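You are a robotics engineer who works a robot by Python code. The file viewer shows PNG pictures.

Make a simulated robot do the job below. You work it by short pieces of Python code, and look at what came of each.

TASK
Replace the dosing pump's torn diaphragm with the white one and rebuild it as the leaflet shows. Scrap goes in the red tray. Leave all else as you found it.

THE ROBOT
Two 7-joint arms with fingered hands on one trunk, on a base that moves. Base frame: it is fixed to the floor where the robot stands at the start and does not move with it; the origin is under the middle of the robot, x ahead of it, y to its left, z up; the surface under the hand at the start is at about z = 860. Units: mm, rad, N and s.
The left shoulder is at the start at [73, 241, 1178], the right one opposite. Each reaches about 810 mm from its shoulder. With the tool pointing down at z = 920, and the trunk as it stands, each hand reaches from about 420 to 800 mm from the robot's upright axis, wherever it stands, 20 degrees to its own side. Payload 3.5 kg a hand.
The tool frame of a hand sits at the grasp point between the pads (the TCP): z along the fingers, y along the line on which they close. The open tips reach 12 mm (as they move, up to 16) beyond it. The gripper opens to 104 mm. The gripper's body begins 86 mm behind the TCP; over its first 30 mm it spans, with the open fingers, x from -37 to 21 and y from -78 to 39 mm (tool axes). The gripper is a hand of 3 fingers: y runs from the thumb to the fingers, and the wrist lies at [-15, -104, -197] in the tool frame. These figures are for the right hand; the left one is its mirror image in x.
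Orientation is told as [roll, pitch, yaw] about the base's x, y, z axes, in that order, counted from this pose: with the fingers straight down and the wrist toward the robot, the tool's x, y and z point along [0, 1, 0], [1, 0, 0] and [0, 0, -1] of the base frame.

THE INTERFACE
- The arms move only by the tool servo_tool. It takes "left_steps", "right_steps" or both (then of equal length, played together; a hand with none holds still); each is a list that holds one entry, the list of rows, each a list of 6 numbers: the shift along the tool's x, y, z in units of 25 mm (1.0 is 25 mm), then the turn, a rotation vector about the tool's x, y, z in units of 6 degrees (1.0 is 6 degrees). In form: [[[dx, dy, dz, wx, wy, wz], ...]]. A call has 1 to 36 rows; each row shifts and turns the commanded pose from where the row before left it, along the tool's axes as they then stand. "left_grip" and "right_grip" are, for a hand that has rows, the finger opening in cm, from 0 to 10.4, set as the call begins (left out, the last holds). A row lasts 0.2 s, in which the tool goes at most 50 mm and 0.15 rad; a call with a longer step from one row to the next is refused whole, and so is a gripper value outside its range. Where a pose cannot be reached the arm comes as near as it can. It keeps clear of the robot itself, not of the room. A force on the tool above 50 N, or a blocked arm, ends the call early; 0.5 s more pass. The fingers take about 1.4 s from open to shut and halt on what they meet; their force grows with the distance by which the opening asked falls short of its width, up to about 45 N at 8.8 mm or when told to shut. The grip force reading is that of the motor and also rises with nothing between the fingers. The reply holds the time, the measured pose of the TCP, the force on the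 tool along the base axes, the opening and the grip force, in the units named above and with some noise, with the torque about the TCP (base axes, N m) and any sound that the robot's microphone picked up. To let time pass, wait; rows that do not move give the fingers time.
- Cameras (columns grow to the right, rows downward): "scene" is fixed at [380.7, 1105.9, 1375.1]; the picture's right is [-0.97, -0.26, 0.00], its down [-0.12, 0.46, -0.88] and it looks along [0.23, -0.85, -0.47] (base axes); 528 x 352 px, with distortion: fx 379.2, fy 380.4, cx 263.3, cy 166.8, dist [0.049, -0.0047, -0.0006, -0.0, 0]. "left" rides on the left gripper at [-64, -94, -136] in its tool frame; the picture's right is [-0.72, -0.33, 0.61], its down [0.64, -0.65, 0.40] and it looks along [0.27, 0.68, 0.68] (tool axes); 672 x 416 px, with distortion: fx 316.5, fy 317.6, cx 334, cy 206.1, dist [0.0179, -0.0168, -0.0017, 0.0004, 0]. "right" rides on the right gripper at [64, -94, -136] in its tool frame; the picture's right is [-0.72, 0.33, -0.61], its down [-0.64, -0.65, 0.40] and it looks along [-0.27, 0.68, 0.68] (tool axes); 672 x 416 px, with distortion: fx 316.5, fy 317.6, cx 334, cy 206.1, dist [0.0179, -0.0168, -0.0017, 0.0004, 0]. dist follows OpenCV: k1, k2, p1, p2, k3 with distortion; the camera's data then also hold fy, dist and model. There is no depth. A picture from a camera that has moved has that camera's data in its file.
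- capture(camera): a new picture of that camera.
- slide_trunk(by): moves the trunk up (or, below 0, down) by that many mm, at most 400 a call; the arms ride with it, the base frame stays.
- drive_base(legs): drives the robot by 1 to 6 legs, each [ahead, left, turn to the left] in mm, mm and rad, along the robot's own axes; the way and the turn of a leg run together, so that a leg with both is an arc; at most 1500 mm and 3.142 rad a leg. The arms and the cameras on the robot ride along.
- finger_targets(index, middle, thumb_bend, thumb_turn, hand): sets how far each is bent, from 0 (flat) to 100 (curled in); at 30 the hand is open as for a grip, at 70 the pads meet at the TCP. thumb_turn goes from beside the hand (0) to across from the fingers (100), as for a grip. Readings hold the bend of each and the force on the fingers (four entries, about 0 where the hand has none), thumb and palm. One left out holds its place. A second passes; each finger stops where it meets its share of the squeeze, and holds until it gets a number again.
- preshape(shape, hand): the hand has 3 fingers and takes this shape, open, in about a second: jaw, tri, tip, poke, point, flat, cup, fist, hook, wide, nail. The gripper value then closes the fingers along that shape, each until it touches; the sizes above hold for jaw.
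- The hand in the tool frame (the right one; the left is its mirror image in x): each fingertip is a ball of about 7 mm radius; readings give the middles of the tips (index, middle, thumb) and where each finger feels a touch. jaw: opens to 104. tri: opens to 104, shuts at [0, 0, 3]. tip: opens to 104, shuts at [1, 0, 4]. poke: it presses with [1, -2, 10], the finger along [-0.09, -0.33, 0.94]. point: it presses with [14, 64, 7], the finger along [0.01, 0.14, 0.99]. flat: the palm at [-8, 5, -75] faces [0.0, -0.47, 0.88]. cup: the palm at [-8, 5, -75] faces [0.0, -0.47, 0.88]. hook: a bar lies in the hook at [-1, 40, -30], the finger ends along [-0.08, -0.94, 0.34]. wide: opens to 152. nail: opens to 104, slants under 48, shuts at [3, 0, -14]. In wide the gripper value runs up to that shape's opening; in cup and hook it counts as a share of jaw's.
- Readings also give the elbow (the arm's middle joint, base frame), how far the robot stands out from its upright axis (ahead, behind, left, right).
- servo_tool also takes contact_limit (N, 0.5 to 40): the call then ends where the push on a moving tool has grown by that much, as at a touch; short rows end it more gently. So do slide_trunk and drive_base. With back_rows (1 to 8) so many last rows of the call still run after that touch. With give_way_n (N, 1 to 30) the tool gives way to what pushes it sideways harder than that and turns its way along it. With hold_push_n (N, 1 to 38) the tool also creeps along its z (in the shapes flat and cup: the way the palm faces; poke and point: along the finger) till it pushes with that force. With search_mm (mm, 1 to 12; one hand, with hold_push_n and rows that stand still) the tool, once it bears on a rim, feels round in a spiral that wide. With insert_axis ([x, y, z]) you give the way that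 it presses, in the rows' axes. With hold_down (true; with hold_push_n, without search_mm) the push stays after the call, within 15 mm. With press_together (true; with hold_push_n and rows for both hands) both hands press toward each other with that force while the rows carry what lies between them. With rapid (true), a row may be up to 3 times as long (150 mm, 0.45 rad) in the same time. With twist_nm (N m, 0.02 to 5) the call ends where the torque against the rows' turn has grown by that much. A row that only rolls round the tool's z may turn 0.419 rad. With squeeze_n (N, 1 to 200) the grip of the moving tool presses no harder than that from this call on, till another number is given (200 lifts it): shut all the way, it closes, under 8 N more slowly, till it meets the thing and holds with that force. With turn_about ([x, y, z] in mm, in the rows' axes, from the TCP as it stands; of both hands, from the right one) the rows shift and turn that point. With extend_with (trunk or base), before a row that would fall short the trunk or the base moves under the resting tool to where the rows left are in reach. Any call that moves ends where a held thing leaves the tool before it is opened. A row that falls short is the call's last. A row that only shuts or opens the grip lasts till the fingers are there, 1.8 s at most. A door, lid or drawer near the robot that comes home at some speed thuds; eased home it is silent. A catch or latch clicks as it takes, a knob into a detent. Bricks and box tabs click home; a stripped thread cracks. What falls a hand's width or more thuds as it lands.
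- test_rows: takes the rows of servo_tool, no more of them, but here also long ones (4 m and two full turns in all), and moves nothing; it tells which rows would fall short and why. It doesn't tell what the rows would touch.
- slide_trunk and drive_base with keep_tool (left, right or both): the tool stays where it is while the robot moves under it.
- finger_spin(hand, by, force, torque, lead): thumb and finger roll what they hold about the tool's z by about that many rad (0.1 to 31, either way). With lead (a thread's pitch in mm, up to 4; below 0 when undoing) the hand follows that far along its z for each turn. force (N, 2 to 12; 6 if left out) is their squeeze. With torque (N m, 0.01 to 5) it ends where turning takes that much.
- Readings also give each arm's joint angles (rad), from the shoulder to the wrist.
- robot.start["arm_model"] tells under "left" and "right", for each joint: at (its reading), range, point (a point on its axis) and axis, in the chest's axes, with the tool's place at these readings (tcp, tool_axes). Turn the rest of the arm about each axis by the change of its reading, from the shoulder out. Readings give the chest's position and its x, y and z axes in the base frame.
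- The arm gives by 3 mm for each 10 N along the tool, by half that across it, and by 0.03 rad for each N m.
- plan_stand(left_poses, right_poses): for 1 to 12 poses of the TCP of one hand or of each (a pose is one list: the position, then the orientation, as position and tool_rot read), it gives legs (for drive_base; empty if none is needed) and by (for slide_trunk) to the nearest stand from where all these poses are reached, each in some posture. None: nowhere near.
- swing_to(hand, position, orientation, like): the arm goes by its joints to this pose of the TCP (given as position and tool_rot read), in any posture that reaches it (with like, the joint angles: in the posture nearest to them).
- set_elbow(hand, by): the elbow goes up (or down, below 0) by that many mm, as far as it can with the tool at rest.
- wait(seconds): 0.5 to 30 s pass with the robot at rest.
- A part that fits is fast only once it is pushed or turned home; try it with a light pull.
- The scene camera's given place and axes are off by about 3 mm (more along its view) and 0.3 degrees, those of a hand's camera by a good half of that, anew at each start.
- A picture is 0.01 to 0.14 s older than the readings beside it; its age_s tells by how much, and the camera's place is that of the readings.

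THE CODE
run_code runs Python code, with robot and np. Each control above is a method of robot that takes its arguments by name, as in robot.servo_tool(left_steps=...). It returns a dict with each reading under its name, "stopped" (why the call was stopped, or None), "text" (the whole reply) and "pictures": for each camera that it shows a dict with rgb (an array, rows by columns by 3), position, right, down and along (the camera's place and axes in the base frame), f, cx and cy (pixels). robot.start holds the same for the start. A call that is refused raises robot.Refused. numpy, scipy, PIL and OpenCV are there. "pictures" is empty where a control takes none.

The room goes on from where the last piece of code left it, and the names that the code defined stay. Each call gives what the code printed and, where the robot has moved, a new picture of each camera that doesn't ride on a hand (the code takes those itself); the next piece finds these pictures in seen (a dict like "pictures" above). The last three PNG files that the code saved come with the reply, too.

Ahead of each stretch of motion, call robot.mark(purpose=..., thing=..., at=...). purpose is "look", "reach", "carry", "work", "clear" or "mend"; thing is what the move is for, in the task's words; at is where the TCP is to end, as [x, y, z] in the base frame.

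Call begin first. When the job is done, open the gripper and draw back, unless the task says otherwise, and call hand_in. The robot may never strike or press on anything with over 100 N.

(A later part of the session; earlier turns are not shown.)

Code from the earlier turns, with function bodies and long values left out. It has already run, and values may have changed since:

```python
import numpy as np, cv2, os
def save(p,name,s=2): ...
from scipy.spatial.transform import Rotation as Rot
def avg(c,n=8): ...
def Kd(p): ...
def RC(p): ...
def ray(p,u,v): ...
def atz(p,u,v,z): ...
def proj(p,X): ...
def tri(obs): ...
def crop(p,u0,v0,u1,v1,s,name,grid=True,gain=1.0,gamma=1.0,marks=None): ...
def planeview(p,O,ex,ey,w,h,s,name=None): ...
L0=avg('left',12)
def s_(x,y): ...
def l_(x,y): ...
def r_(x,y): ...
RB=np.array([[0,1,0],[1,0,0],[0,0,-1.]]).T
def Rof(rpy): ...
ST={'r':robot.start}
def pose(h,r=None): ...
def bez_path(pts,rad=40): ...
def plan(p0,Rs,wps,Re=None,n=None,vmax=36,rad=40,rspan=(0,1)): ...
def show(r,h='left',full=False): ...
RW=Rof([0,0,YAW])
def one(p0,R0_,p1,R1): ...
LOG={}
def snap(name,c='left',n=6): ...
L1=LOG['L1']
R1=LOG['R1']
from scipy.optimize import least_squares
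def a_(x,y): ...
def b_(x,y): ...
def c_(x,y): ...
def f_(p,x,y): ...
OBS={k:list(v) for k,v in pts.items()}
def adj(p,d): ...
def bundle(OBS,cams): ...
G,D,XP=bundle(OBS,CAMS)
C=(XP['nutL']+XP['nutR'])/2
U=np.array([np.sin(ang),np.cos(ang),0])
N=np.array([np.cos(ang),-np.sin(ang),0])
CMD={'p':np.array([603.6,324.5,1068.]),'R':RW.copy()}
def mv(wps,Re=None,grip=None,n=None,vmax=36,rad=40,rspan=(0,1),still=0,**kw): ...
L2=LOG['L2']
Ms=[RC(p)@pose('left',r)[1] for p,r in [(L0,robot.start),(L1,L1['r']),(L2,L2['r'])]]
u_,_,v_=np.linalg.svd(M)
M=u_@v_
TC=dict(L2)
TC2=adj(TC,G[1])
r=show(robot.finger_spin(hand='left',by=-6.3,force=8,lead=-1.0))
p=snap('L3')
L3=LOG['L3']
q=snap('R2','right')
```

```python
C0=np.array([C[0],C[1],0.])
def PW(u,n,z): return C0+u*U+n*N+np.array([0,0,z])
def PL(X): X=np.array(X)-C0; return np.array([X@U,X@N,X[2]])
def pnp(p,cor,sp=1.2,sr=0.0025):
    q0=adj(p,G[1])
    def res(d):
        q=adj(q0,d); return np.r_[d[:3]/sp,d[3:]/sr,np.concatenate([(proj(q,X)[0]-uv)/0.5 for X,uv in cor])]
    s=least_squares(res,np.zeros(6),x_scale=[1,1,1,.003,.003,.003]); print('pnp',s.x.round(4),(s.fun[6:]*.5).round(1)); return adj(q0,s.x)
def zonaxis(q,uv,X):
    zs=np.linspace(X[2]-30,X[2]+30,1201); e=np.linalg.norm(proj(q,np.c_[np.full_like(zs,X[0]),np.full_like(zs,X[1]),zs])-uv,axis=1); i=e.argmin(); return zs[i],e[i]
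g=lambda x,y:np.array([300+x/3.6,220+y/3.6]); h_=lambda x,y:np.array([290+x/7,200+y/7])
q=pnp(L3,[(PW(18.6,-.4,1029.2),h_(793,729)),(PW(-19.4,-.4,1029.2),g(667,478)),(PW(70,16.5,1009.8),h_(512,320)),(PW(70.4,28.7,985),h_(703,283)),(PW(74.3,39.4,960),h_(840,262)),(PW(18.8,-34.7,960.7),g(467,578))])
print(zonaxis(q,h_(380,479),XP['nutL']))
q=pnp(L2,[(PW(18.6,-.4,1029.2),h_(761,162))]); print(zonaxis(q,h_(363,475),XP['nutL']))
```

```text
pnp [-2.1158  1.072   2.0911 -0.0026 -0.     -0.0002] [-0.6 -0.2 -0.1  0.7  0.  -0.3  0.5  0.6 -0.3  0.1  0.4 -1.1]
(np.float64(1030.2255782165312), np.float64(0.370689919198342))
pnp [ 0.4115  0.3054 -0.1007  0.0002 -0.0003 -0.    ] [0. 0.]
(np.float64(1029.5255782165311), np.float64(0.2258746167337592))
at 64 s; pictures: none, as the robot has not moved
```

```python
def brief(r,tag=''):
    ST['r']=r
    print(tag,'t',r['t'],r['stopped'],r['left_position'],r['left_tool_rot'],'Fm',r.get('left_mean force'),'T',r['left_ft_torque'],'gap',r['left_finger_gap'],'ff',r['left_finger forces'][0],r['left_finger forces'][4])
    for ln in r['text'].split('\n'):
        if not ln.startswith(('t:','left','right','trunk travel','robot x','stands out','chest ')): print('   >',ln)
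    return r
def yaw_of(R): return Rot.from_matrix(R@RB.T).as_euler('xyz')[2]
def turn_rows(dyaw,dz,n):
    t=np.arange(n+1)/n; f=np.diff(0.5*t+0.5*(3*t*t-2*t**3))
    return [[0.,0.,float(-dz*a/25),0.,0.,float(-dyaw*a/np.radians(6))] for a in f]
Z6=[0.]*6
CMD['p']=np.array([608.9,322.8,1029.0]); CMD['R']=Rof([0,0,0.645])
def turn(y1,dz=0,n=8,pre=0,post=(),**kw):
    y0=yaw_of(CMD['R']); rows=[Z6]*pre+turn_rows(y1-y0,dz,n)+list(post)
    r=robot.servo_tool(left_steps=[rows],**kw)
    CMD['R']=Rof([0,0,y1]); CMD['p']=CMD['p']+[0,0,dz-25*sum(x[2] for x in post)]
    return r
print(robot.test_rows(left_steps=[turn_rows(-1.3-.645,0,8)])['text'])
brief(turn(-1.3,0,8,left_grip=4.0),'back')
p=snap('L4'); crop(p,290,200,430,350,6,'a.png',gamma=0.8)
brief(robot.servo_tool(left_steps=[[Z6]],left_grip=0,squeeze_n=9),'shut')
print(ST['r']['left_wrist_force'],ST['r']['left_fingertips'])
```

```text
every row is in reach
left fingertips at the last pose, as now bent (base frame): [[615.0, 300.0, 1025.0], [615.0, 331.0, 1076.0], [602.0, 349.0, 1026.0]]
back t 66.2 None [608.3, 323.8, 1029.4] [-0.004, -0.013, -1.302] Fm None T [0.01, 0.0, 0.0] gap 40.1 ff 0.0 0.1
shut t 67.8 None [608.0, 324.8, 1028.0] [-0.003, -0.012, -1.297] Fm [0.18, 0.07, -0.07] T [-0.03, 0.01, 0.0] gap 26.9 ff 6.7 7.2
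[0.3, 0.6, -0.7] [[-0.8, 20.2, 3.2], [7.6, -2.2, -51.4], [0.2, -17.7, 2.8]]
at 68 s; pictures: scene, a.png
```

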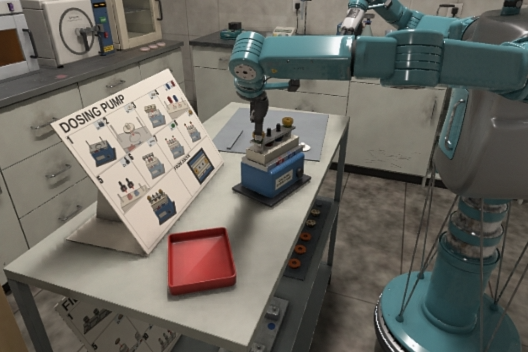

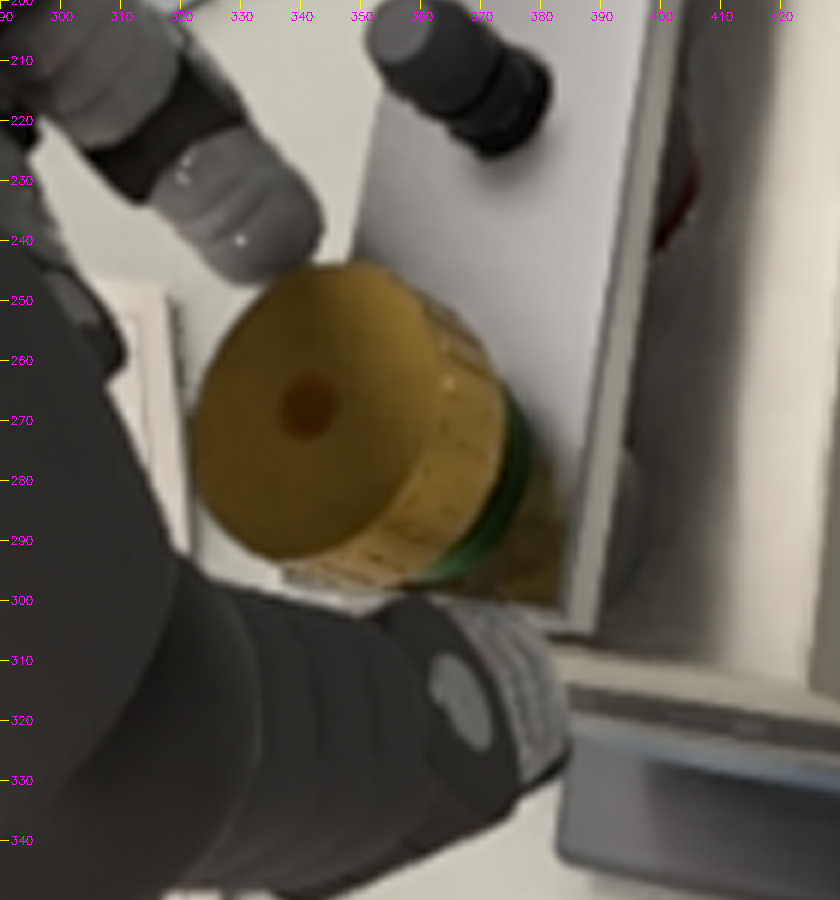

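```python
PULL=[[0,0,-1.5/25,0,0,0],Z6,Z6]
brief(turn(0.65,0.31,8,post=PULL),'turn')
print(ST['r']['left_fingertips'])
p=snap('L5'); crop(p,290,200,430,350,6,'a.png',gamma=0.8)
```

```text
turn t 70.4 None [607.9, 322.8, 1028.5] [-0.004, 0.002, 0.651] Fm [-0.5, -2.48, -1.77] T [0.03, -0.02, -0.01] gap 23.7 ff 6.4 8.3
[[-0.3, 19.0, 3.3], [8.1, -2.5, -59.2], [-0.6, -18.7, 3.1]]
at 70 s; pictures: scene, a.png
```

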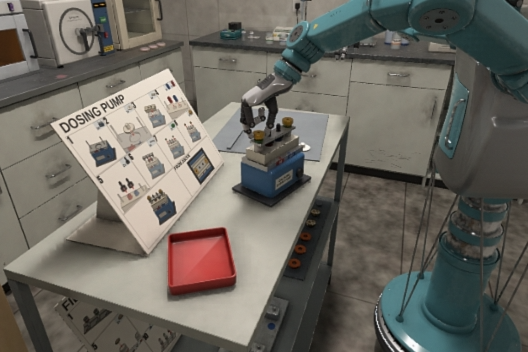

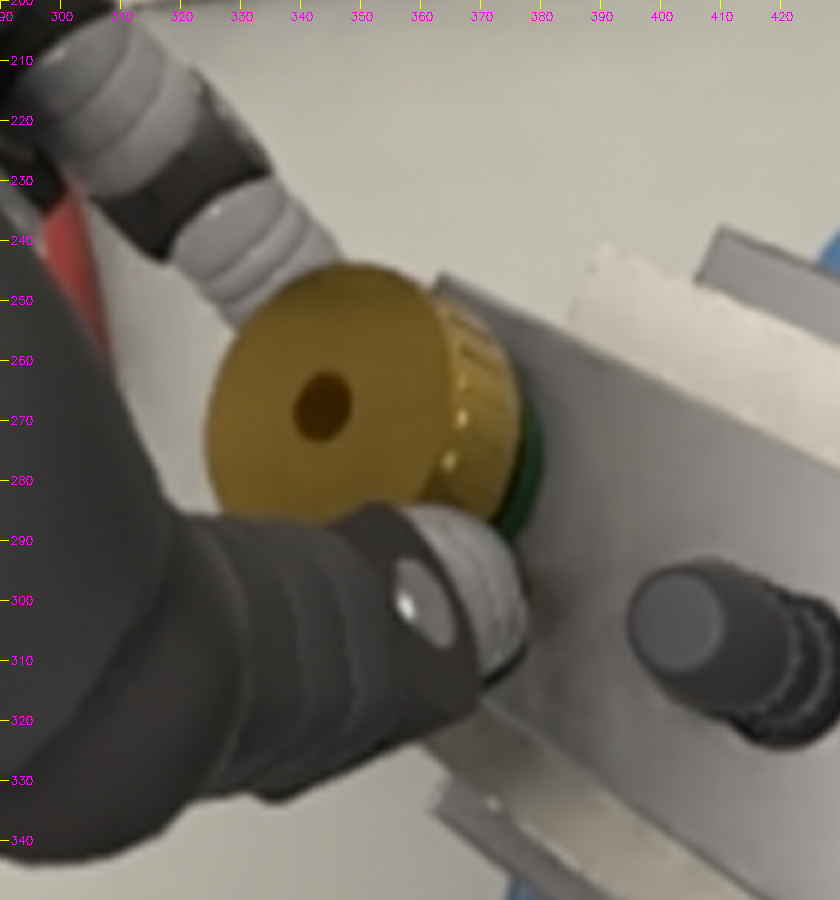

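```python
def hole(p,c=(343,268),w=12):
    f=p['f32'][int(c[1])-w:int(c[1])+w+1,int(c[0])-w:int(c[0])+w+1]; gch=f[...,1]
    th=(np.median(gch)+gch.min())/2; m=(gch<th).astype(np.uint8)
    n,lab,st,ce=cv2.connectedComponentsWithStats(m)
    if n<2: return None
    i=1+np.argmin(np.linalg.norm(ce[1:]-w,axis=1)-0.05*st[1:,4]); return (ce[i]+[int(c[0])-w,int(c[1])-w]).round(1)
PU=2.5; PULL=[[0,0,-PU/25,0,0,0],Z6,Z6]
YA,YB=-1.35,0.7
def undo_cycle(back_dz,pitch=1.0,tag=''):
    brief(turn(YA,back_dz,8,pre=1,left_grip=3.9),'back')
    r=brief(turn(YB,(YB-YA)/2/np.pi*pitch,8,pre=1,post=PULL,left_grip=0,squeeze_n=9),'turn')
    p=snap('U'+tag,n=2); print('    hole',hole(p),'cmd z',CMD['p'][2].round(1),'cam',p['position'])
    return r
r=undo_cycle(-1.5,tag='1')
crop(LOG['U1'],290,200,430,350,6,'a.png',gamma=0.8)
```

```text
back t 73.9 None [608.3, 323.0, 1028.4] [-0.001, -0.007, -1.35] Fm None T [-0.01, 0.01, 0.04] gap 38.2 ff 0.1 0.1
turn t 77.5 None [608.4, 322.7, 1030.1] [-0.005, 0.003, 0.703] Fm [-0.61, -1.72, -3.67] T [0.01, -0.02, -0.01] gap 22.2 ff 6.9 8.4
    hole [344.  268.4] cmd z 1032.1 cam [ 576.6  213.7 1166.5]
at 77 s; pictures: scene, a.png
```

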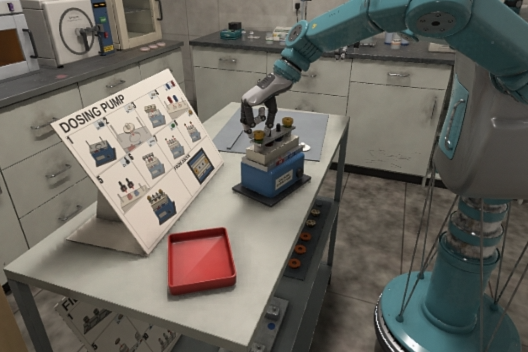

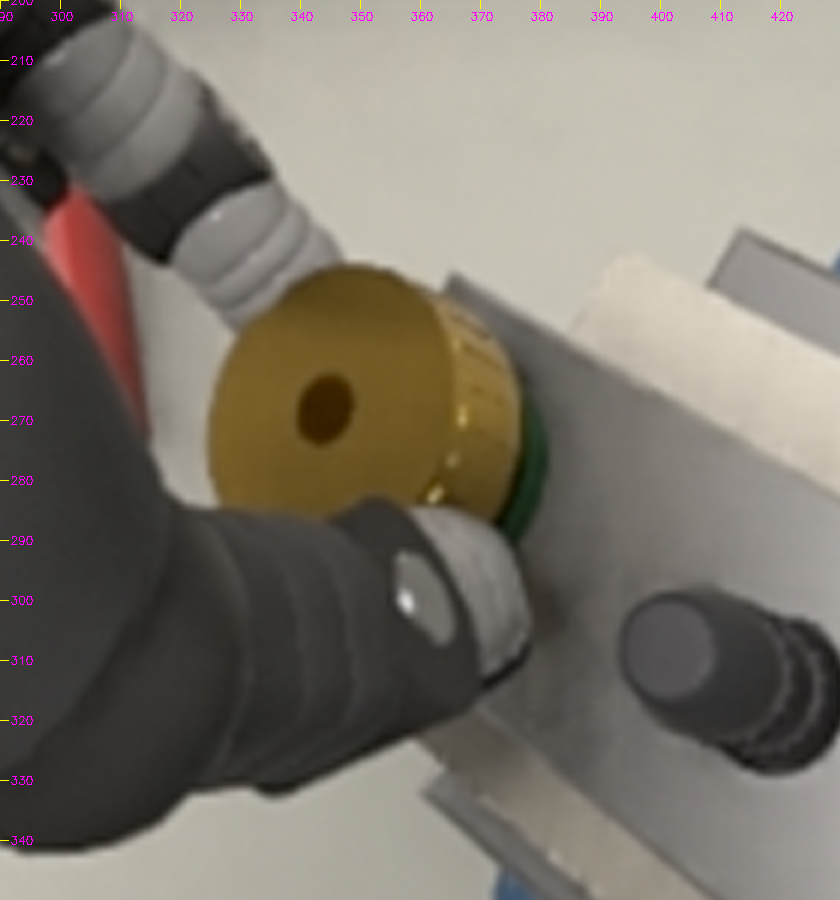

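```python
NS=2
for i in range(6):
    r=undo_cycle(-PU,tag=str(NS)); NS+=1
    if r['stopped'] or r['left_mean force'][2]>-2.0: break
crop(LOG['U'+str(NS-1)],290,200,430,350,6,'a.png',gamma=0.8)
```

```text
back t 81.5 None [608.0, 324.2, 1029.4] [-0.004, -0.008, -1.349] Fm None T [-0.03, -0.02, 0.01] gap 39.1 ff 0.1 0.0
turn t 85.1 None [607.8, 324.1, 1030.4] [-0.006, 0.005, 0.702] Fm [-0.11, -3.19, -3.69] T [-0.04, 0.0, -0.02] gap 24.4 ff 6.1 8.9
    hole [344.3 269.1] cmd z 1032.5 cam [ 576.8  214.2 1167.9]
back t 89.0 None [609.3, 323.2, 1029.5] [0.002, -0.008, -1.351] Fm None T [0.01, -0.04, 0.0] gap 39.0 ff 0.0 0.1
turn t 92.5 None [607.7, 323.0, 1030.8] [-0.008, 0.005, 0.703] Fm [-0.59, -1.86, -3.24] T [0.01, -0.01, -0.04] gap 24.0 ff 7.0 8.3
    hole [342.3 267.9] cmd z 1032.8 cam [ 577.8  213.6 1166.6]
back t 95.7 None [607.8, 324.3, 1029.3] [-0.003, -0.011, -1.354] Fm None T [-0.01, -0.02, -0.01] gap 38.9 ff 0.0 0.0
turn t 99.3 None [607.9, 323.4, 1030.4] [-0.004, 0.004, 0.704] Fm [0.09, -3.23, -3.19] T [-0.02, -0.01, -0.05] gap 20.3 ff 7.4 9.4
    hole [342.6 268.2] cmd z 1033.1 cam [ 577.9  213.2 1164.7]
back t 103.4 None [607.0, 324.0, 1029.9] [-0.002, -0.008, -1.349] Fm None T [0.01, -0.06, -0.04] gap 37.2 ff 0.0 0.0
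turn t 107.0 None [607.8, 323.1, 1029.4] [-0.006, 0.0, 0.706] Fm [0.38, -3.48, -4.01] T [-0.01, -0.03, -0.03] gap 20.9 ff 8.3 9.8
    hole [342.3 268.2] cmd z 1033.4 cam [ 577.6  212.7 1165.9]
back t 110.8 None [607.8, 322.8, 1028.5] [-0.002, -0.008, -1.351] Fm None T [0.02, 0.0, -0.03] gap 36.8 ff 0.0 0.0
turn t 114.5 None [607.8, 324.4, 1030.8] [-0.006, 0.002, 0.698] Fm [0.28, -1.12, -3.59] T [0.01, 0.01, 0.0] gap 18.6 ff 8.6 8.8
    hole [343.6 268.9] cmd z 1033.8 cam [ 577.3  214.1 1165.9]
back t 118.9 None [607.0, 324.0, 1029.4] [0.002, -0.005, -1.352] Fm None T [0.02, 0.02, 0.04] gap 39.4 ff 0.0 0.0
turn t 122.6 None [607.1, 323.8, 1029.8] [-0.006, 0.003, 0.699] Fm [0.37, -2.84, -2.61] T [0.01, 0.01, -0.05] gap 26.3 ff 6.5 7.8
    hole [342.1 267.9] cmd z 1034.1 cam [ 576.2  214.3 1166.2]
at 123 s; pictures: scene, a.png
```

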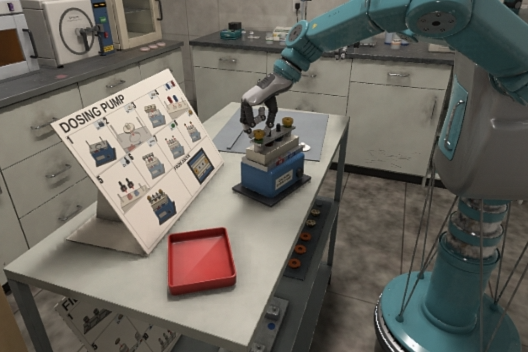

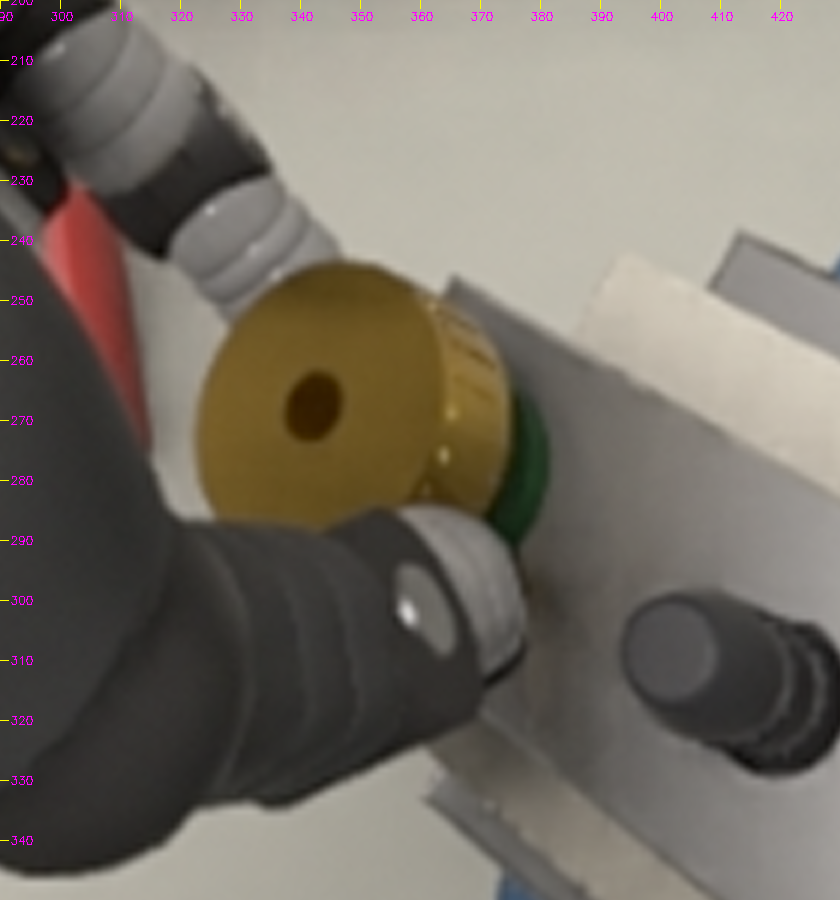

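```python
def undo_until(maxn=9):
    global NS
    for i in range(maxn):
        hx=hole(LOG['U'+str(NS-1)])[0]
        r=undo_cycle(-PU+0.3+float(np.clip((344.6-hx)*0.6,-0.8,1.4)),tag=str(NS)); NS+=1
        if r['stopped'] or r['left_mean force'][2]>-1.9: break
    crop(LOG['U'+str(NS-1)],290,200,430,350,6,'a.png',gamma=0.8)
undo_until(6)
```

```text
back t 125.8 None [607.7, 324.3, 1033.4] [0.002, -0.004, -1.348] Fm None T [-0.03, -0.02, -0.01] gap 40.1 ff 0.0 0.0
turn t 129.5 None [608.1, 323.3, 1032.9] [-0.006, 0.006, 0.7] Fm [0.45, -2.17, -2.99] T [-0.01, 0.0, -0.03] gap 25.7 ff 6.6 8.0
    hole [343.9 268.8] cmd z 1036.1 cam [ 577.   212.7 1168.3]
back t 132.6 None [608.2, 322.4, 1032.0] [0.002, -0.013, -1.349] Fm None T [0.02, -0.01, 0.01] gap 39.7 ff 0.1 0.0
turn t 136.1 None [607.9, 326.2, 1035.7] [-0.005, 0.004, 0.704] Fm [-0.48, -0.65, -0.45] T [0.02, -0.01, -0.02] gap 25.3 ff 6.9 7.0
    hole [341.4 267.8] cmd z 1037.2 cam [ 579.2  214.5 1170.7]
at 136 s; pictures: scene, a.png
```

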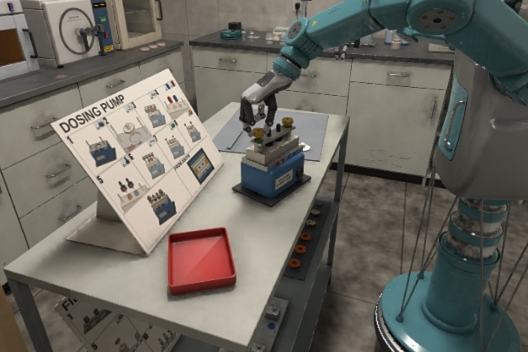

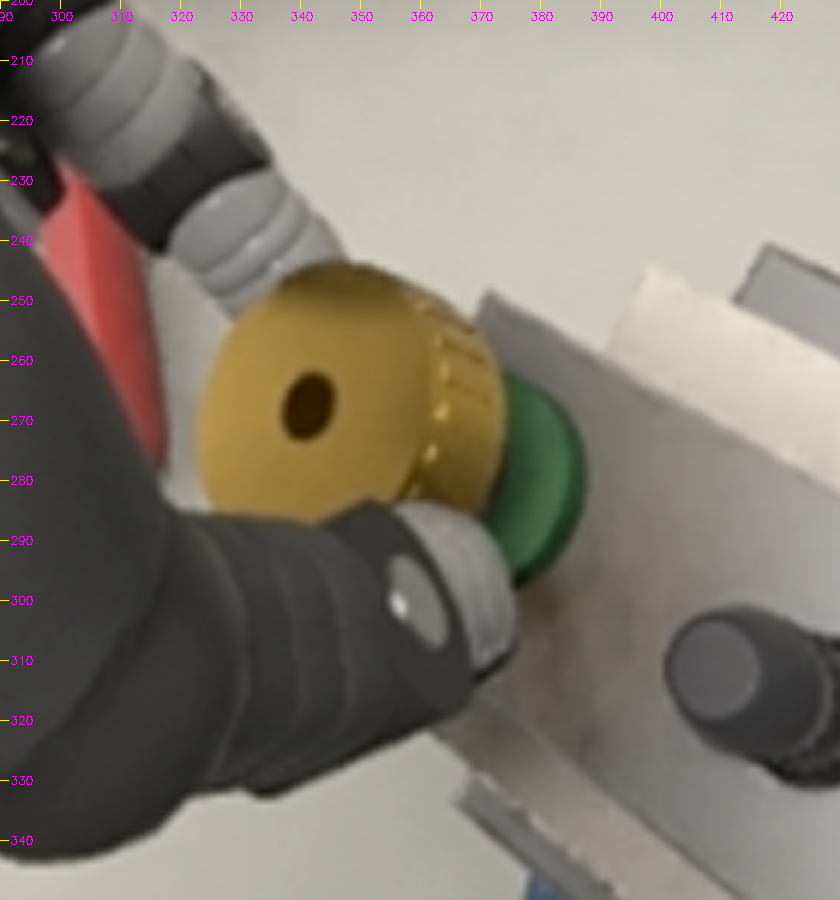

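```python
def sync(rot=True):
    t,R=pose('left'); CMD['p']=t.copy()
    if rot: CMD['R']=R.copy()
sync(); CMD['p']=np.array([608.0,324.3,1035.5])
p0=CMD['p'].copy()
NUTL=np.array([515,-20.]); NUTR=np.array([530,-68.]); WL=np.array([580,82.]); WR=np.array([516,82.])
wp=[(608,324.3,1078),(545,120,1070),(*NUTL,960),(*NUTL,884)]
rows=plan(CMD['p'],CMD['R'],wp,RW,rad=[22,70,50],rspan=(0.08,0.85),vmax=38)
print(len(rows),robot.test_rows(left_steps=[rows])['text'])
robot.mark(purpose='carry',thing='left thumb nut to the mat',at=[*NUTL,874])
mv(wp,RW,rad=[22,70,50],rspan=(0.08,0.85),vmax=38)
p=snap('M1'); save(p,'a.png',2)
```

```text
20 left hand would fall short: row 11, 12, 13, 14, 15, 16, 18 (row 11: joint 1, 2 at its end (1 is at the shoulder); short by 26.0 mm and 0.07 rad; another posture of the arm reaches the last pose; with extend_with the robot looks for a place from which the rows are in reach)
left fingertips at the last pose, as now bent (base frame): [[531.0, -27.0, 880.0], [515.0, -12.0, 942.0], [498.0, -12.0, 880.0]]
t 138.8 stopped: None | pos [542.9, 114.1, 1053.6] rot [-0.005, -0.004, 0.051] F [0.4, 0.1, 0.0] T [-0.06, 0.0, 0.0] gap 26.0 gf 8.6 ff [7.1, 0.0, 0.0, 0.0, 7.2, 0.0]
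   > left_touch: [[0.6, 15.5, 3.0], -, [-0.5, -11.8, 3.7]]
   > left hand out of reach, approached as far as the arm can: row 11 (row 11: joint 1, 2 at its end (1 is at the shoulder); short by 26.0 mm and 0.07 rad)
   > left joints allow a turn about the tool's z of: [1.571, 0.0]
   cmd [515. -20. 884.] err [ 27.9 134.1 169.6]
at 139 s; pictures: scene, a.png
```

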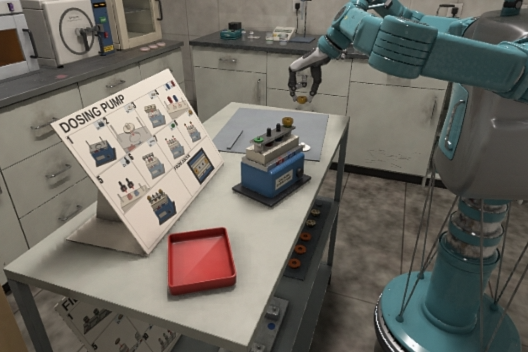

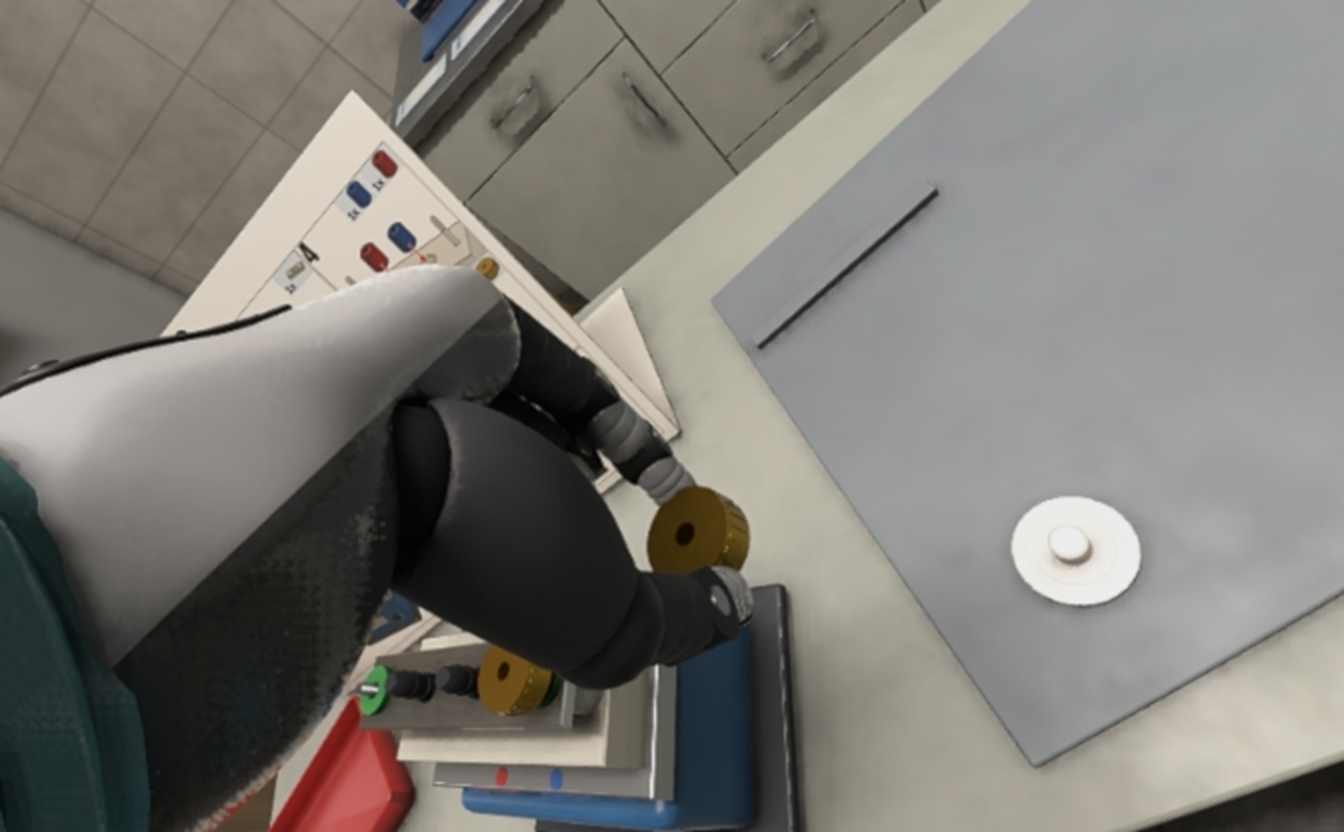

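```python
print(ST['r']['text'])
AM=robot.start['arm_model']['left']
def fk(qs,r=None,AM=AM):
    r=r or ST['r']; Rm=np.eye(3); tm=np.zeros(3); js=[]
    for i in range(7):
        a=np.array(AM['axis'][i]); a=a/np.linalg.norm(a); pt=np.array(AM['point'][i]); Ri=Rot.from_rotvec(a*(qs[i]-AM['at'][i])).as_matrix()
        js.append(Rm@pt+tm); tm=Rm@(pt-Ri@pt)+tm; Rm=Rm@Ri
    Cx=np.array(r['chest axes']).T; cp=np.array(r['chest position'])
    return cp+Cx@(Rm@np.array(AM['tcp'])+tm), Cx@Rm@np.array(AM['tool_axes']).T, [cp+Cx@j for j in js]
q0=np.array(ST['r']['left_joint angles']); t,R,js=fk(q0); print(t,js[3],R.round(2))
def fk2(qs,r=None):
    r=dict(r or ST['r']); r['chest axes']=np.array(r['chest axes']).T.tolist(); return fk(qs,r)
t,R,js=fk2(q0); print(t,js[3],R.round(2))
```

```text
t: 138.8
left_position: [542.9, 114.1, 1053.6]
left_tool_rot: [-0.005, -0.004, 0.051]
left_wrist_force: [0.4, 0.1, 0.0]
left_ft_torque: [-0.06, 0.0, 0.0]
left_finger_gap: 26.0
left_finger_force: 8.6
left_shape: tip
left_bend: [60.0, 100.0, 61.0, 100.0]
left_finger forces: [7.1, 0.0, 0.0, 0.0, 7.2, 0.0]
left_fingertips: [[-0.8, 20.6, 4.5], [7.9, -2.2, -59.3], [-0.9, -18.5, 2.5]]
left_touch: [[0.6, 15.5, 3.0], -, [-0.5, -11.8, 3.7]]
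left_joint angles: [-1.161, 2.559, 1.484, 1.874, 1.162, -1.415, 1.388]
left_elbow: [329.9, 383.1, 1248.9]
left hand out of reach, approached as far as the arm can: row 11 (row 11: joint 1, 2 at its end (1 is at the shoulder); short by 26.0 mm and 0.07 rad)
right_position: [450.7, -229.4, 1108.7]
right_tool_rot: [-0.002, -0.003, 1.203]
right_wrist_force: [-0.3, 0.8, 0.0]
right_ft_torque: [0.02, -0.02, -0.02]
right_finger_gap: 103.5
right_finger_force: 0.1
right_shape: jaw
right_bend: [30.0, 30.0, 30.0, 97.0]
right_finger forces: [0.0, 0.1, 0.0, 0.0, 0.0, 0.0]
right_fingertips: [[7.0, 58.0, 3.2], [-10.5, 59.8, 3.4], [0.7, -58.7, 2.7]]
right_joint angles: [1.52, 1.044, -0.88, 1.888, 1.864, -1.482, -0.325]
right_elbow: [246.3, -488.5, 1163.2]
left joints allow a turn about the tool's z of: [1.571, 0.0]
trunk travel left (down, up): [-277.0, 477.0]
robot x, y, heading: [1.0, -2.2, 0.001]
stands out: [590.0, 240.0, 443.0, 565.0]
chest position: [52.0, -0.2, 1183.3]
chest axes: [[0.9892, 0.0, -0.1463], [-0.0001, 1.0, -0.0001], [0.1463, 0.0001, 0.9892]]
[ 543.1125  112.5313 1054.8066] [ 330.7568  382.309  1247.5011] [[-0.05  1.    0.  ]
 [ 1.    0.05 -0.01]
 [-0.01  0.   -1.  ]]
[ 559.2892  112.4919 1202.4917] [ 300.2647  382.2615 1325.5283] [[-0.05  0.95  0.29]
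 [ 1.    0.05 -0.01]
 [-0.02  0.29 -0.96]]
at 139 s; pictures: none, as the robot has not moved
```

```python
LO,HI=np.array(AM['range']).T
def ik(p,R,q0,ez=None):
    def res(q):
        t,Rq,js=fk(q); o=[(t-p),200*Rot.from_matrix(R.T@Rq).as_rotvec(),0.05*(q-q0)]
        if ez is not None: o.append([0.3*(js[3][2]-ez)])
        return np.concatenate(o)
    s=least_squares(res,np.clip(q0,LO+1e-3,HI-1e-3),bounds=(LO,HI)); t,Rq,js=fk(s.x)
    return s.x,np.linalg.norm(s.fun[:6]),js[3]
qn=np.array([0.9,1.0,-0.3,1.2,0.5,-1.2,0.3])
for nm,p,y in [('now',(543,114,1054),0.05),('nutL',(608,323,1030),-1.35),('nutL',(608,323,1030),-.41),('nutL',(608,323,1030),.7),('nutR',(561,217,1030),-1.35),('nutR',(561,217,1030),.7),('mat',(515,-20,874),-.41),('mat2',(628,16,874),-.41)]:
    print(nm,p,y); q=q0.copy()
    for ez in (1250,1200,1150,1100,1050,1000):
        q,e,el=ik(np.array(p,float),Rof([0,0,y]),q,ez); print('   ',q.round(2),round(e,1),el.round(),'margin',np.minimum(q-LO,HI-q).min().round(2))
```

```text
now (543, 114, 1054) 0.05
    [-1.15  2.56  1.47  1.87  1.17 -1.41  1.39] 0.0 [ 330.  382. 1250.] margin 0.0
    [-1.15  2.56  1.47  1.88  1.17 -1.41  1.39] 1.0 [ 330.  383. 1249.] margin 0.0
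    [-1.15  2.55  1.47  1.88  1.17 -1.4   1.39] 2.0 [ 329.  384. 1249.] margin 0.0
    [-1.15  2.55  1.47  1.88  1.16 -1.4   1.39] 3.0 [ 329.  386. 1249.] margin 0.0
    [-1.15  2.54  1.46  1.89  1.16 -1.39  1.39] 4.0 [ 328.  387. 1249.] margin 0.0
    [-1.15  2.54  1.46  1.89  1.16 -1.39  1.39] 5.0 [ 327.  388. 1248.] margin 0.0
nutL (608, 323, 1030) -1.35
    [-1.08  2.54  0.78  0.73  2.85 -1.35 -1.51] 0.0 [ 323.  395. 1250.] margin 0.01
    [-1.15  2.49  1.04  0.73  2.62 -1.38 -1.43] 0.6 [ 321.  404. 1235.] margin 0.0
    [-1.15  2.48  1.05  0.74  2.62 -1.37 -1.43] 1.6 [ 320.  405. 1235.] margin 0.0
    [-1.15  2.48  1.05  0.75  2.62 -1.37 -1.43] 2.5 [ 319.  407. 1234.] margin 0.0
    [-1.15  2.47  1.05  0.76  2.62 -1.36 -1.43] 3.5 [ 318.  409. 1234.] margin 0.0
    [-1.15  2.46  1.06  0.77  2.61 -1.35 -1.43] 4.6 [ 316.  411. 1234.] margin 0.0
nutL (608, 323, 1030) -0.41
    [-0.99  2.19  1.07  1.47  1.81 -0.82  0.04] 0.0 [ 255.  471. 1250.] margin 0.16
    [-1.15  2.15  1.32  1.47  1.68 -0.92  0.06] 0.7 [ 255.  477. 1224.] margin 0.0
    [-1.15  2.14  1.32  1.48  1.68 -0.91  0.07] 2.2 [ 254.  478. 1224.] margin 0.0
    [-1.15  2.14  1.32  1.49  1.67 -0.9   0.07] 3.7 [ 252.  480. 1223.] margin 0.0
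    [-1.15  2.13  1.32  1.5   1.67 -0.9   0.07] 5.1 [ 251.  481. 1223.] margin 0.0
    [-1.15  2.12  1.32  1.51  1.67 -0.89  0.08] 6.6 [ 249.  482. 1222.] margin 0.0
nutL (608, 323, 1030) 0.7
    [-1.08  2.36  1.21  1.58  1.17 -1.41  1.53] 0.0 [ 294.  433. 1250.] margin 0.07
    [-1.15  2.34  1.32  1.58  1.11 -1.46  1.51] 0.9 [ 295.  438. 1235.] margin 0.0
    [-1.15  2.33  1.32  1.59  1.11 -1.45  1.51] 2.1 [ 294.  439. 1235.] margin 0.0
    [-1.15  2.33  1.32  1.6   1.11 -1.45  1.51] 3.3 [ 293.  440. 1235.] margin 0.0
    [-1.15  2.32  1.32  1.6   1.1  -1.44  1.51] 4.5 [ 292.  442. 1234.] margin 0.0
    [-1.15  2.32  1.32  1.61  1.1  -1.44  1.52] 5.8 [ 290.  443. 1234.] margin 0.0
nutR (561, 217, 1030) -1.35
    [-1.07  2.37  1.14  1.34  2.4  -1.07 -1.02] 0.0 [ 296.  431. 1250.] margin 0.08
    [-1.15  2.35  1.28  1.35  2.3  -1.11 -0.97] 0.9 [ 296.  436. 1234.] margin 0.0
    [-1.15  2.34  1.28  1.36  2.3  -1.1  -0.97] 2.1 [ 295.  438. 1234.] margin 0.0
    [-1.15  2.33  1.28  1.36  2.29 -1.09 -0.97] 3.3 [ 294.  439. 1234.] margin 0.0
    [-1.15  2.33  1.28  1.37  2.29 -1.09 -0.97] 4.6 [ 293.  441. 1233.] margin 0.0
    [-1.15  2.32  1.28  1.38  2.29 -1.08 -0.97] 5.9 [ 291.  442. 1233.] margin 0.0
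nutR (561, 217, 1030) 0.7
    [-1.13  2.51  1.33  1.78  1.17 -1.63  1.82] 0.0 [ 322.  397. 1250.] margin 0.03
    [-1.15  2.5   1.37  1.78  1.15 -1.64  1.81] 0.9 [ 322.  399. 1244.] margin 0.0
    [-1.15  2.49  1.37  1.79  1.15 -1.64  1.81] 1.8 [ 321.  400. 1244.] margin 0.0
    [-1.15  2.49  1.36  1.79  1.14 -1.64  1.81] 2.8 [ 321.  401. 1244.] margin 0.0
    [-1.15  2.48  1.36  1.8   1.14 -1.63  1.82] 3.9 [ 320.  402. 1243.] margin 0.0
    [-1.15  2.48  1.36  1.8   1.14 -1.63  1.82] 4.9 [ 319.  403. 1243.] margin 0.0
mat (515, -20, 874) -0.41
    [-1.15  2.57  0.94  2.03  0.69 -0.59  1.58] 97.5 [ 332.  385. 1235.] margin 0.0
    [-1.15  2.57  0.94  2.03  0.69 -0.59  1.58] 97.5 [ 332.  385. 1235.] margin 0.0
    [-1.15  2.57  0.94  2.03  0.68 -0.59  1.59] 97.5 [ 332.  385. 1235.] margin 0.0
    [-1.15  2.57  0.94  2.03  0.68 -0.59  1.59] 97.5 [ 332.  385. 1235.] margin 0.0
    [-1.15  2.57  0.94  2.03  0.68 -0.59  1.59] 97.5 [ 332.  385. 1235.] margin 0.0
    [-1.15  2.57  0.94  2.03  0.67 -0.59  1.6 ] 97.5 [ 332.  385. 1235.] margin 0.0
mat2 (628, 16, 874) -0.41
    [-1.15  2.57  0.91  1.76  0.81 -0.43  1.37] 112.3 [ 332.  385. 1235.] margin 0.0
    [-1.15  2.57  0.91  1.76  0.81 -0.43  1.38] 112.3 [ 332.  385. 1235.] margin 0.0
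    [-1.15  2.57  0.91  1.76  0.81 -0.42  1.38] 112.3 [ 332.  385. 1235.] margin 0.0
    [-1.15  2.57  0.91  1.76  0.8  -0.42  1.38] 112.3 [ 332.  385. 1235.] margin 0.0
    [-1.15  2.57  0.91  1.76  0.8  -0.42  1.39] 112.3 [ 332.  386. 1235.] margin 0.0
    [-1.15  2.57  0.91  1.76  0.8  -0.42  1.39] 112.3 [ 332.  386. 1235.] margin 0.0
at 139 s; pictures: none, as the robot has not moved
```

```python
qn=np.array([1.5,0.7,-1.2,1.8,1.2,-1.4,1.3])
for nm,p,y in [('now',(543,114,1054),0.05),('nutL',(608,323,1030),-1.35),('nutL',(608,323,1030),-.41),('nutL',(608,323,1030),.7),('nutR',(561,217,1030),-1.35),('nutR',(561,217,1030),.7),('up',(585,270,1090),-.41),('mat',(515,-20,874),-.41),('mat2',(628,16,874),-.41),('mat3',(708,-2,880),-.41),('tray',(640,597,900),.3)]:
    print(nm,p,y); q=qn.copy()
    for ez in (1250,1180,1110,1040):
        q,e,el=ik(np.array(p,float),Rof([0,0,y]),q,ez); print('   ',q.round(2),round(e,1),el.round(),'margin',np.minimum(q-LO,HI-q).min().round(2))
for ez in (1250,1180,1110):
    q1,e,el=ik(np.array([543,114,1054.]),Rof([0,0,0.05]),qn,ez); print(ez,q1.round(2))
    for s in np.linspace(0,1,9):
        t,R,js=fk(q0+(q1-q0)*s); print('   ',t.round(),R[:,2].round(2),js[3].round())
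```

```text
now (543, 114, 1054) 0.05
    [ 1.99  0.58 -1.67  1.87  1.17 -1.41  1.39] 0.0 [ 330.  382. 1250.] margin 0.6
    [ 1.69  0.56 -1.3   1.87  0.99 -1.65  1.26] 0.0 [ 342.  377. 1180.] margin 0.35
    [ 1.41  0.44 -0.94  1.87  0.76 -1.88  1.06] 0.0 [ 346.  347. 1110.] margin 0.13
    [ 1.21  0.29 -0.68  1.88  0.51 -2.01  0.84] 4.0 [ 340.  308. 1058.] margin 0.0
nutL (608, 323, 1030) -1.35
    [ 2.07  0.6  -2.36  0.73  2.85 -1.35 -1.51] 0.0 [ 323.  395. 1250.] margin 0.01
    [ 1.68  0.67 -1.2   0.73  1.91 -1.59 -1.26] 0.0 [ 325.  407. 1180.] margin 0.42
    [ 1.41  0.34  0.07  0.78  0.76 -2.01 -1.34] 2.7 [ 351.  342. 1122.] margin 0.0
    [ 1.34  0.36  0.05  0.91  0.83 -2.01 -1.28] 11.4 [ 344.  347. 1102.] margin 0.0
nutL (608, 323, 1030) -0.41
    [ 2.15  0.95 -2.07  1.47  1.81 -0.82  0.04] 0.0 [ 255.  471. 1250.] margin 0.5
    [ 1.68  0.99 -1.37  1.47  1.49 -1.1   0.07] 0.0 [ 261.  477. 1180.] margin 0.91
    [ 1.28  0.84 -0.7   1.47  1.2  -1.4  -0.01] 0.0 [ 275.  453. 1110.] margin 0.61
    [ 1.08  0.42 -0.03  1.47  0.66 -1.79 -0.3 ] 0.0 [ 311.  362. 1040.] margin 0.21
nutL (608, 323, 1030) 0.7
    [ 2.06  0.78 -1.93  1.58  1.17 -1.41  1.53] 0.0 [ 294.  433. 1250.] margin 0.6
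    [ 1.69  0.8  -1.38  1.58  0.91 -1.65  1.39] 0.0 [ 302.  438. 1180.] margin 0.36
    [ 1.35  0.68 -0.85  1.58  0.59 -1.85  1.17] 0.0 [ 310.  413. 1110.] margin 0.15
    [ 1.11  0.35 -0.31  1.58  0.05 -1.99  0.74] 0.0 [ 322.  336. 1040.] margin 0.02
nutR (561, 217, 1030) -1.35
    [ 2.07  0.77 -2.    1.34  2.4  -1.07 -1.02] 0.0 [ 296.  431. 1250.] margin 0.46
    [ 1.69  0.8  -1.37  1.34  1.98 -1.3  -0.84] 0.0 [ 302.  437. 1180.] margin 0.7
    [ 1.35  0.65 -0.74  1.34  1.59 -1.61 -0.77] 0.0 [ 314.  408. 1110.] margin 0.4
    [ 1.16  0.31 -0.13  1.35  1.07 -2.01 -0.87] 1.6 [ 332.  328. 1052.] margin 0.0
nutR (561, 217, 1030) 0.7
    [ 2.02  0.63 -1.81  1.78  1.17 -1.63  1.82] 0.0 [ 322.  397. 1250.] margin 0.38
    [ 1.7   0.64 -1.39  1.78  0.94 -1.87  1.68] 0.0 [ 330.  398. 1180.] margin 0.14
    [ 1.46  0.59 -1.08  1.79  0.72 -2.01  1.53] 3.2 [ 332.  386. 1126.] margin 0.0
    [ 1.36  0.57 -0.96  1.81  0.63 -2.01  1.45] 13.6 [ 327.  384. 1102.] margin 0.0
up (585, 270, 1090) -0.41
    [ 2.1   0.95 -1.77  1.6   1.64 -1.06  0.27] 0.0 [ 258.  469. 1250.] margin 0.8
    [ 1.66  0.91 -1.12  1.6   1.38 -1.34  0.25] 0.0 [ 277.  463. 1180.] margin 0.66
    [ 1.32  0.7  -0.55  1.6   1.08 -1.66  0.14] 0.0 [ 302.  424. 1110.] margin 0.35
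    [ 1.17  0.28 -0.01  1.61  0.55 -2.01 -0.2 ] 1.9 [ 335.  323. 1055.] margin 0.0
mat (515, -20, 874) -0.41
    [ 2.01  0.08 -2.31  1.72  0.91 -0.7   1.7 ] 0.0 [ 367.  243. 1250.] margin 0.26
    [ 1.75  0.24 -1.98  1.72  0.85 -0.95  1.42] 0.0 [ 371.  288. 1180.] margin 0.59
    [ 1.49  0.31 -1.65  1.72  0.73 -1.16  1.18] 0.0 [ 359.  305. 1110.] margin 0.71
    [ 1.2   0.28 -1.31  1.72  0.58 -1.34  0.94] 0.0 [ 334.  298. 1040.] margin 0.67
mat2 (628, 16, 874) -0.41
    [ 2.   -0.04 -2.57  1.23  1.59 -0.32  1.07] 0.8 [ 367.  213. 1242.] margin 0.0
    [ 1.76  0.18 -2.05  1.22  1.22 -0.66  0.94] 0.0 [ 373.  270. 1180.] margin 0.52
    [ 1.48  0.25 -1.56  1.22  0.95 -0.93  0.74] 0.0 [ 363.  286. 1110.] margin 0.65
    [ 1.19  0.17 -1.04  1.22  0.64 -1.16  0.48] 0.0 [ 339.  265. 1040.] margin 0.57
mat3 (708, -2, 880) -0.41
    [ 1.8  -0.16 -2.57  0.65  2.3  -0.44  0.28] 14.7 [ 368.  176. 1181.] margin 0.0
    [ 1.73 -0.21 -2.57  0.47  2.43 -0.52  0.13] 7.2 [ 364.  163. 1159.] margin 0.0
    [ 1.57 -0.3  -2.57  0.09  2.56 -0.7  -0.08] 3.6 [ 348.  136. 1114.] margin 0.0
    [ 1.54 -0.31 -2.57  0.03  2.57 -0.71 -0.1 ] 5.5 [ 345.  132. 1106.] margin 0.0
tray (640, 597, 900) 0.3
    [ 1.86  0.82 -2.57  0.65  2.48 -0.5  -0.16] 10.5 [ 290.  451. 1188.] margin 0.0
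    [ 1.78  0.76 -2.57  0.48  2.67 -0.59 -0.3 ] 3.3 [ 301.  438. 1170.] margin 0.0
    [ 1.56  0.64 -2.5   0.03  2.86 -0.81 -0.45] 0.6 [ 318.  405. 1117.] margin 0.0
    [ 1.55  0.63 -2.49  0.03  2.86 -0.8  -0.45] 3.8 [ 317.  405. 1115.] margin 0.0
1250 [ 1.99  0.58 -1.67  1.87  1.17 -1.41  1.39]
    [ 543.  113. 1055.] [ 0.   -0.01 -1.  ] [ 331.  382. 1248.]
    [ 568.  300. 1114.] [ 0.11  0.17 -0.98] [ 256.  446. 1306.]
    [ 525.  458. 1142.] [ 0.11  0.18 -0.98] [ 170.  497. 1308.]
    [ 472.  538. 1104.] [ 0.12  0.02 -0.99] [ 109.  531. 1258.]
    [ 463.  522. 1032.] [ 0.12 -0.22 -0.97] [ 100.  542. 1185.]
    [498. 426. 986.] [ 0.07 -0.42 -0.9 ] [ 145.  529. 1127.]
    [536. 292. 990.] [-0.03 -0.47 -0.88] [ 222.  495. 1116.]
    [ 545.  173. 1022.] [-0.09 -0.32 -0.94] [ 295.  444. 1162.]
    [ 543.  114. 1054.] [-0.  0. -1.] [ 330.  382. 1250.]
1180 [ 1.69  0.56 -1.3   1.87  0.99 -1.65  1.26]
    [ 543.  113. 1055.] [ 0.   -0.01 -1.  ] [ 331.  382. 1248.]
    [ 568.  299. 1114.] [ 0.11  0.19 -0.98] [ 260.  446. 1299.]
    [ 526.  457. 1144.] [ 0.1   0.22 -0.97] [ 178.  497. 1301.]
    [ 468.  546. 1111.] [ 0.07  0.1  -0.99] [ 117.  530. 1255.]
    [ 446.  548. 1040.] [ 0.06 -0.1  -0.99] [ 100.  542. 1183.]
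    [474. 472. 983.] [ 0.02 -0.29 -0.96] [ 135.  530. 1117.]
    [520. 347. 974.] [-0.05 -0.37 -0.93] [ 207.  495. 1088.]
    [ 545.  215. 1008.] [-0.09 -0.26 -0.96] [ 286.  442. 1111.]
    [ 543.  114. 1054.] [-0.  0. -1.] [ 342.  377. 1180.]
1110 [ 1.41  0.44 -0.94  1.87  0.76 -1.88  1.06]
    [ 543.  113. 1055.] [ 0.   -0.01 -1.  ] [ 331.  382. 1248.]
    [ 569.  303. 1114.] [ 0.11  0.2  -0.97] [ 261.  449. 1292.]
    [ 525.  465. 1145.] [ 0.09  0.27 -0.96] [ 181.  501. 1289.]
    [ 460.  561. 1113.] [ 0.03  0.18 -0.98] [ 119.  533. 1241.]
    [ 429.  573. 1039.] [-0.01 -0.01 -1.  ] [  99.  542. 1166.]
    [450. 507. 972.] [-0.05 -0.19 -0.98] [ 129.  525. 1093.]
    [501. 387. 953.] [-0.1  -0.27 -0.96] [ 197.  483. 1051.]
    [540. 245. 989.] [-0.12 -0.21 -0.97] [ 280.  422. 1057.]
    [ 543.  114. 1054.] [-0.  0. -1.] [ 346.  347. 1110.]
at 139 s; pictures: none, as the robot has not moved
```

```python
def segd(P,a,b):
    d=b-a; L=d@d; s=np.clip((P-a)@d/L,0,1) if L>1e-6 else 0; return np.linalg.norm(P-a-s*d)
for A,B in [((500,330,1130),(500,330,1130)),((480,380,1130),(480,380,1130)),((460,400,1130),(480,330,1130)),((520,250,1120),(460,420,1130)),((450,380,1130),(450,330,1130)),((470,400,1120),(470,400,1120))]:
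    A=np.array(A,float);B=np.array(B,float)
    for eza in (1250,1300):
        qa,ea,ela=ik(A,Rof([0,0,0.05]),q0,eza); qb,eb,elb=ik(B,Rof([0,0,-0.1]),qn,1230)
        tr=[fk(qa+(qb-qa)*s) for s in np.linspace(0,1,21)]
        print(A,B,eza,qa.round(2),qb.round(2),round(ea,1),round(eb,1),'dev',round(max(segd(t[0],A,B) for t in tr)),'minz',round(min(t[0][2] for t in tr)),'tilt',round(np.degrees(max(np.arccos(-t[1][2,2]) for t in tr))),'max x',round(max(t[0][0] for t in tr)))
sync()
print(robot.test_rows(left_steps=[plan(CMD['p'],CMD['R'],[(520,190,1125),(460,400,1130)],Rof([0,0,0.05]),rad=60)])['text'])
```

```text
code24:9: RuntimeWarning: invalid value encountered in arccos
  print(A,B,eza,qa.round(2),qb.round(2),round(ea,1),round(eb,1),'dev',round(max(segd(t[0],A,B) for t in tr)),'minz',round(min(t[0][2] for t in tr)),'tilt',round(np.degrees(max(np.arccos(-t[1][2,2]) for t in tr))),'max x',round(max(t[0][0] for t in tr)))
Traceback (most recent call last):
  File "code24", line 9, in <module>
    print(A,B,eza,qa.round(2),qb.round(2),round(ea,1),round(eb,1),'dev',round(max(segd(t[0],A,B) for t in tr)),'minz',round(min(t[0][2] for t in tr)),'tilt',round(np.degrees(max(np.arccos(-t[1][2,2]) for t in tr))),'max x',round(max(t[0][0] for t in tr)))
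                                                                                                                                                             ~~~~~^^^^^^^^^^^^^^^^^^^^^^^^^^^^^^^^^^^^^^^^^^^^^^^^^^^^
ValueError: cannot convert float NaN to integer
at 139 s; pictures: none, as the robot has not moved
```

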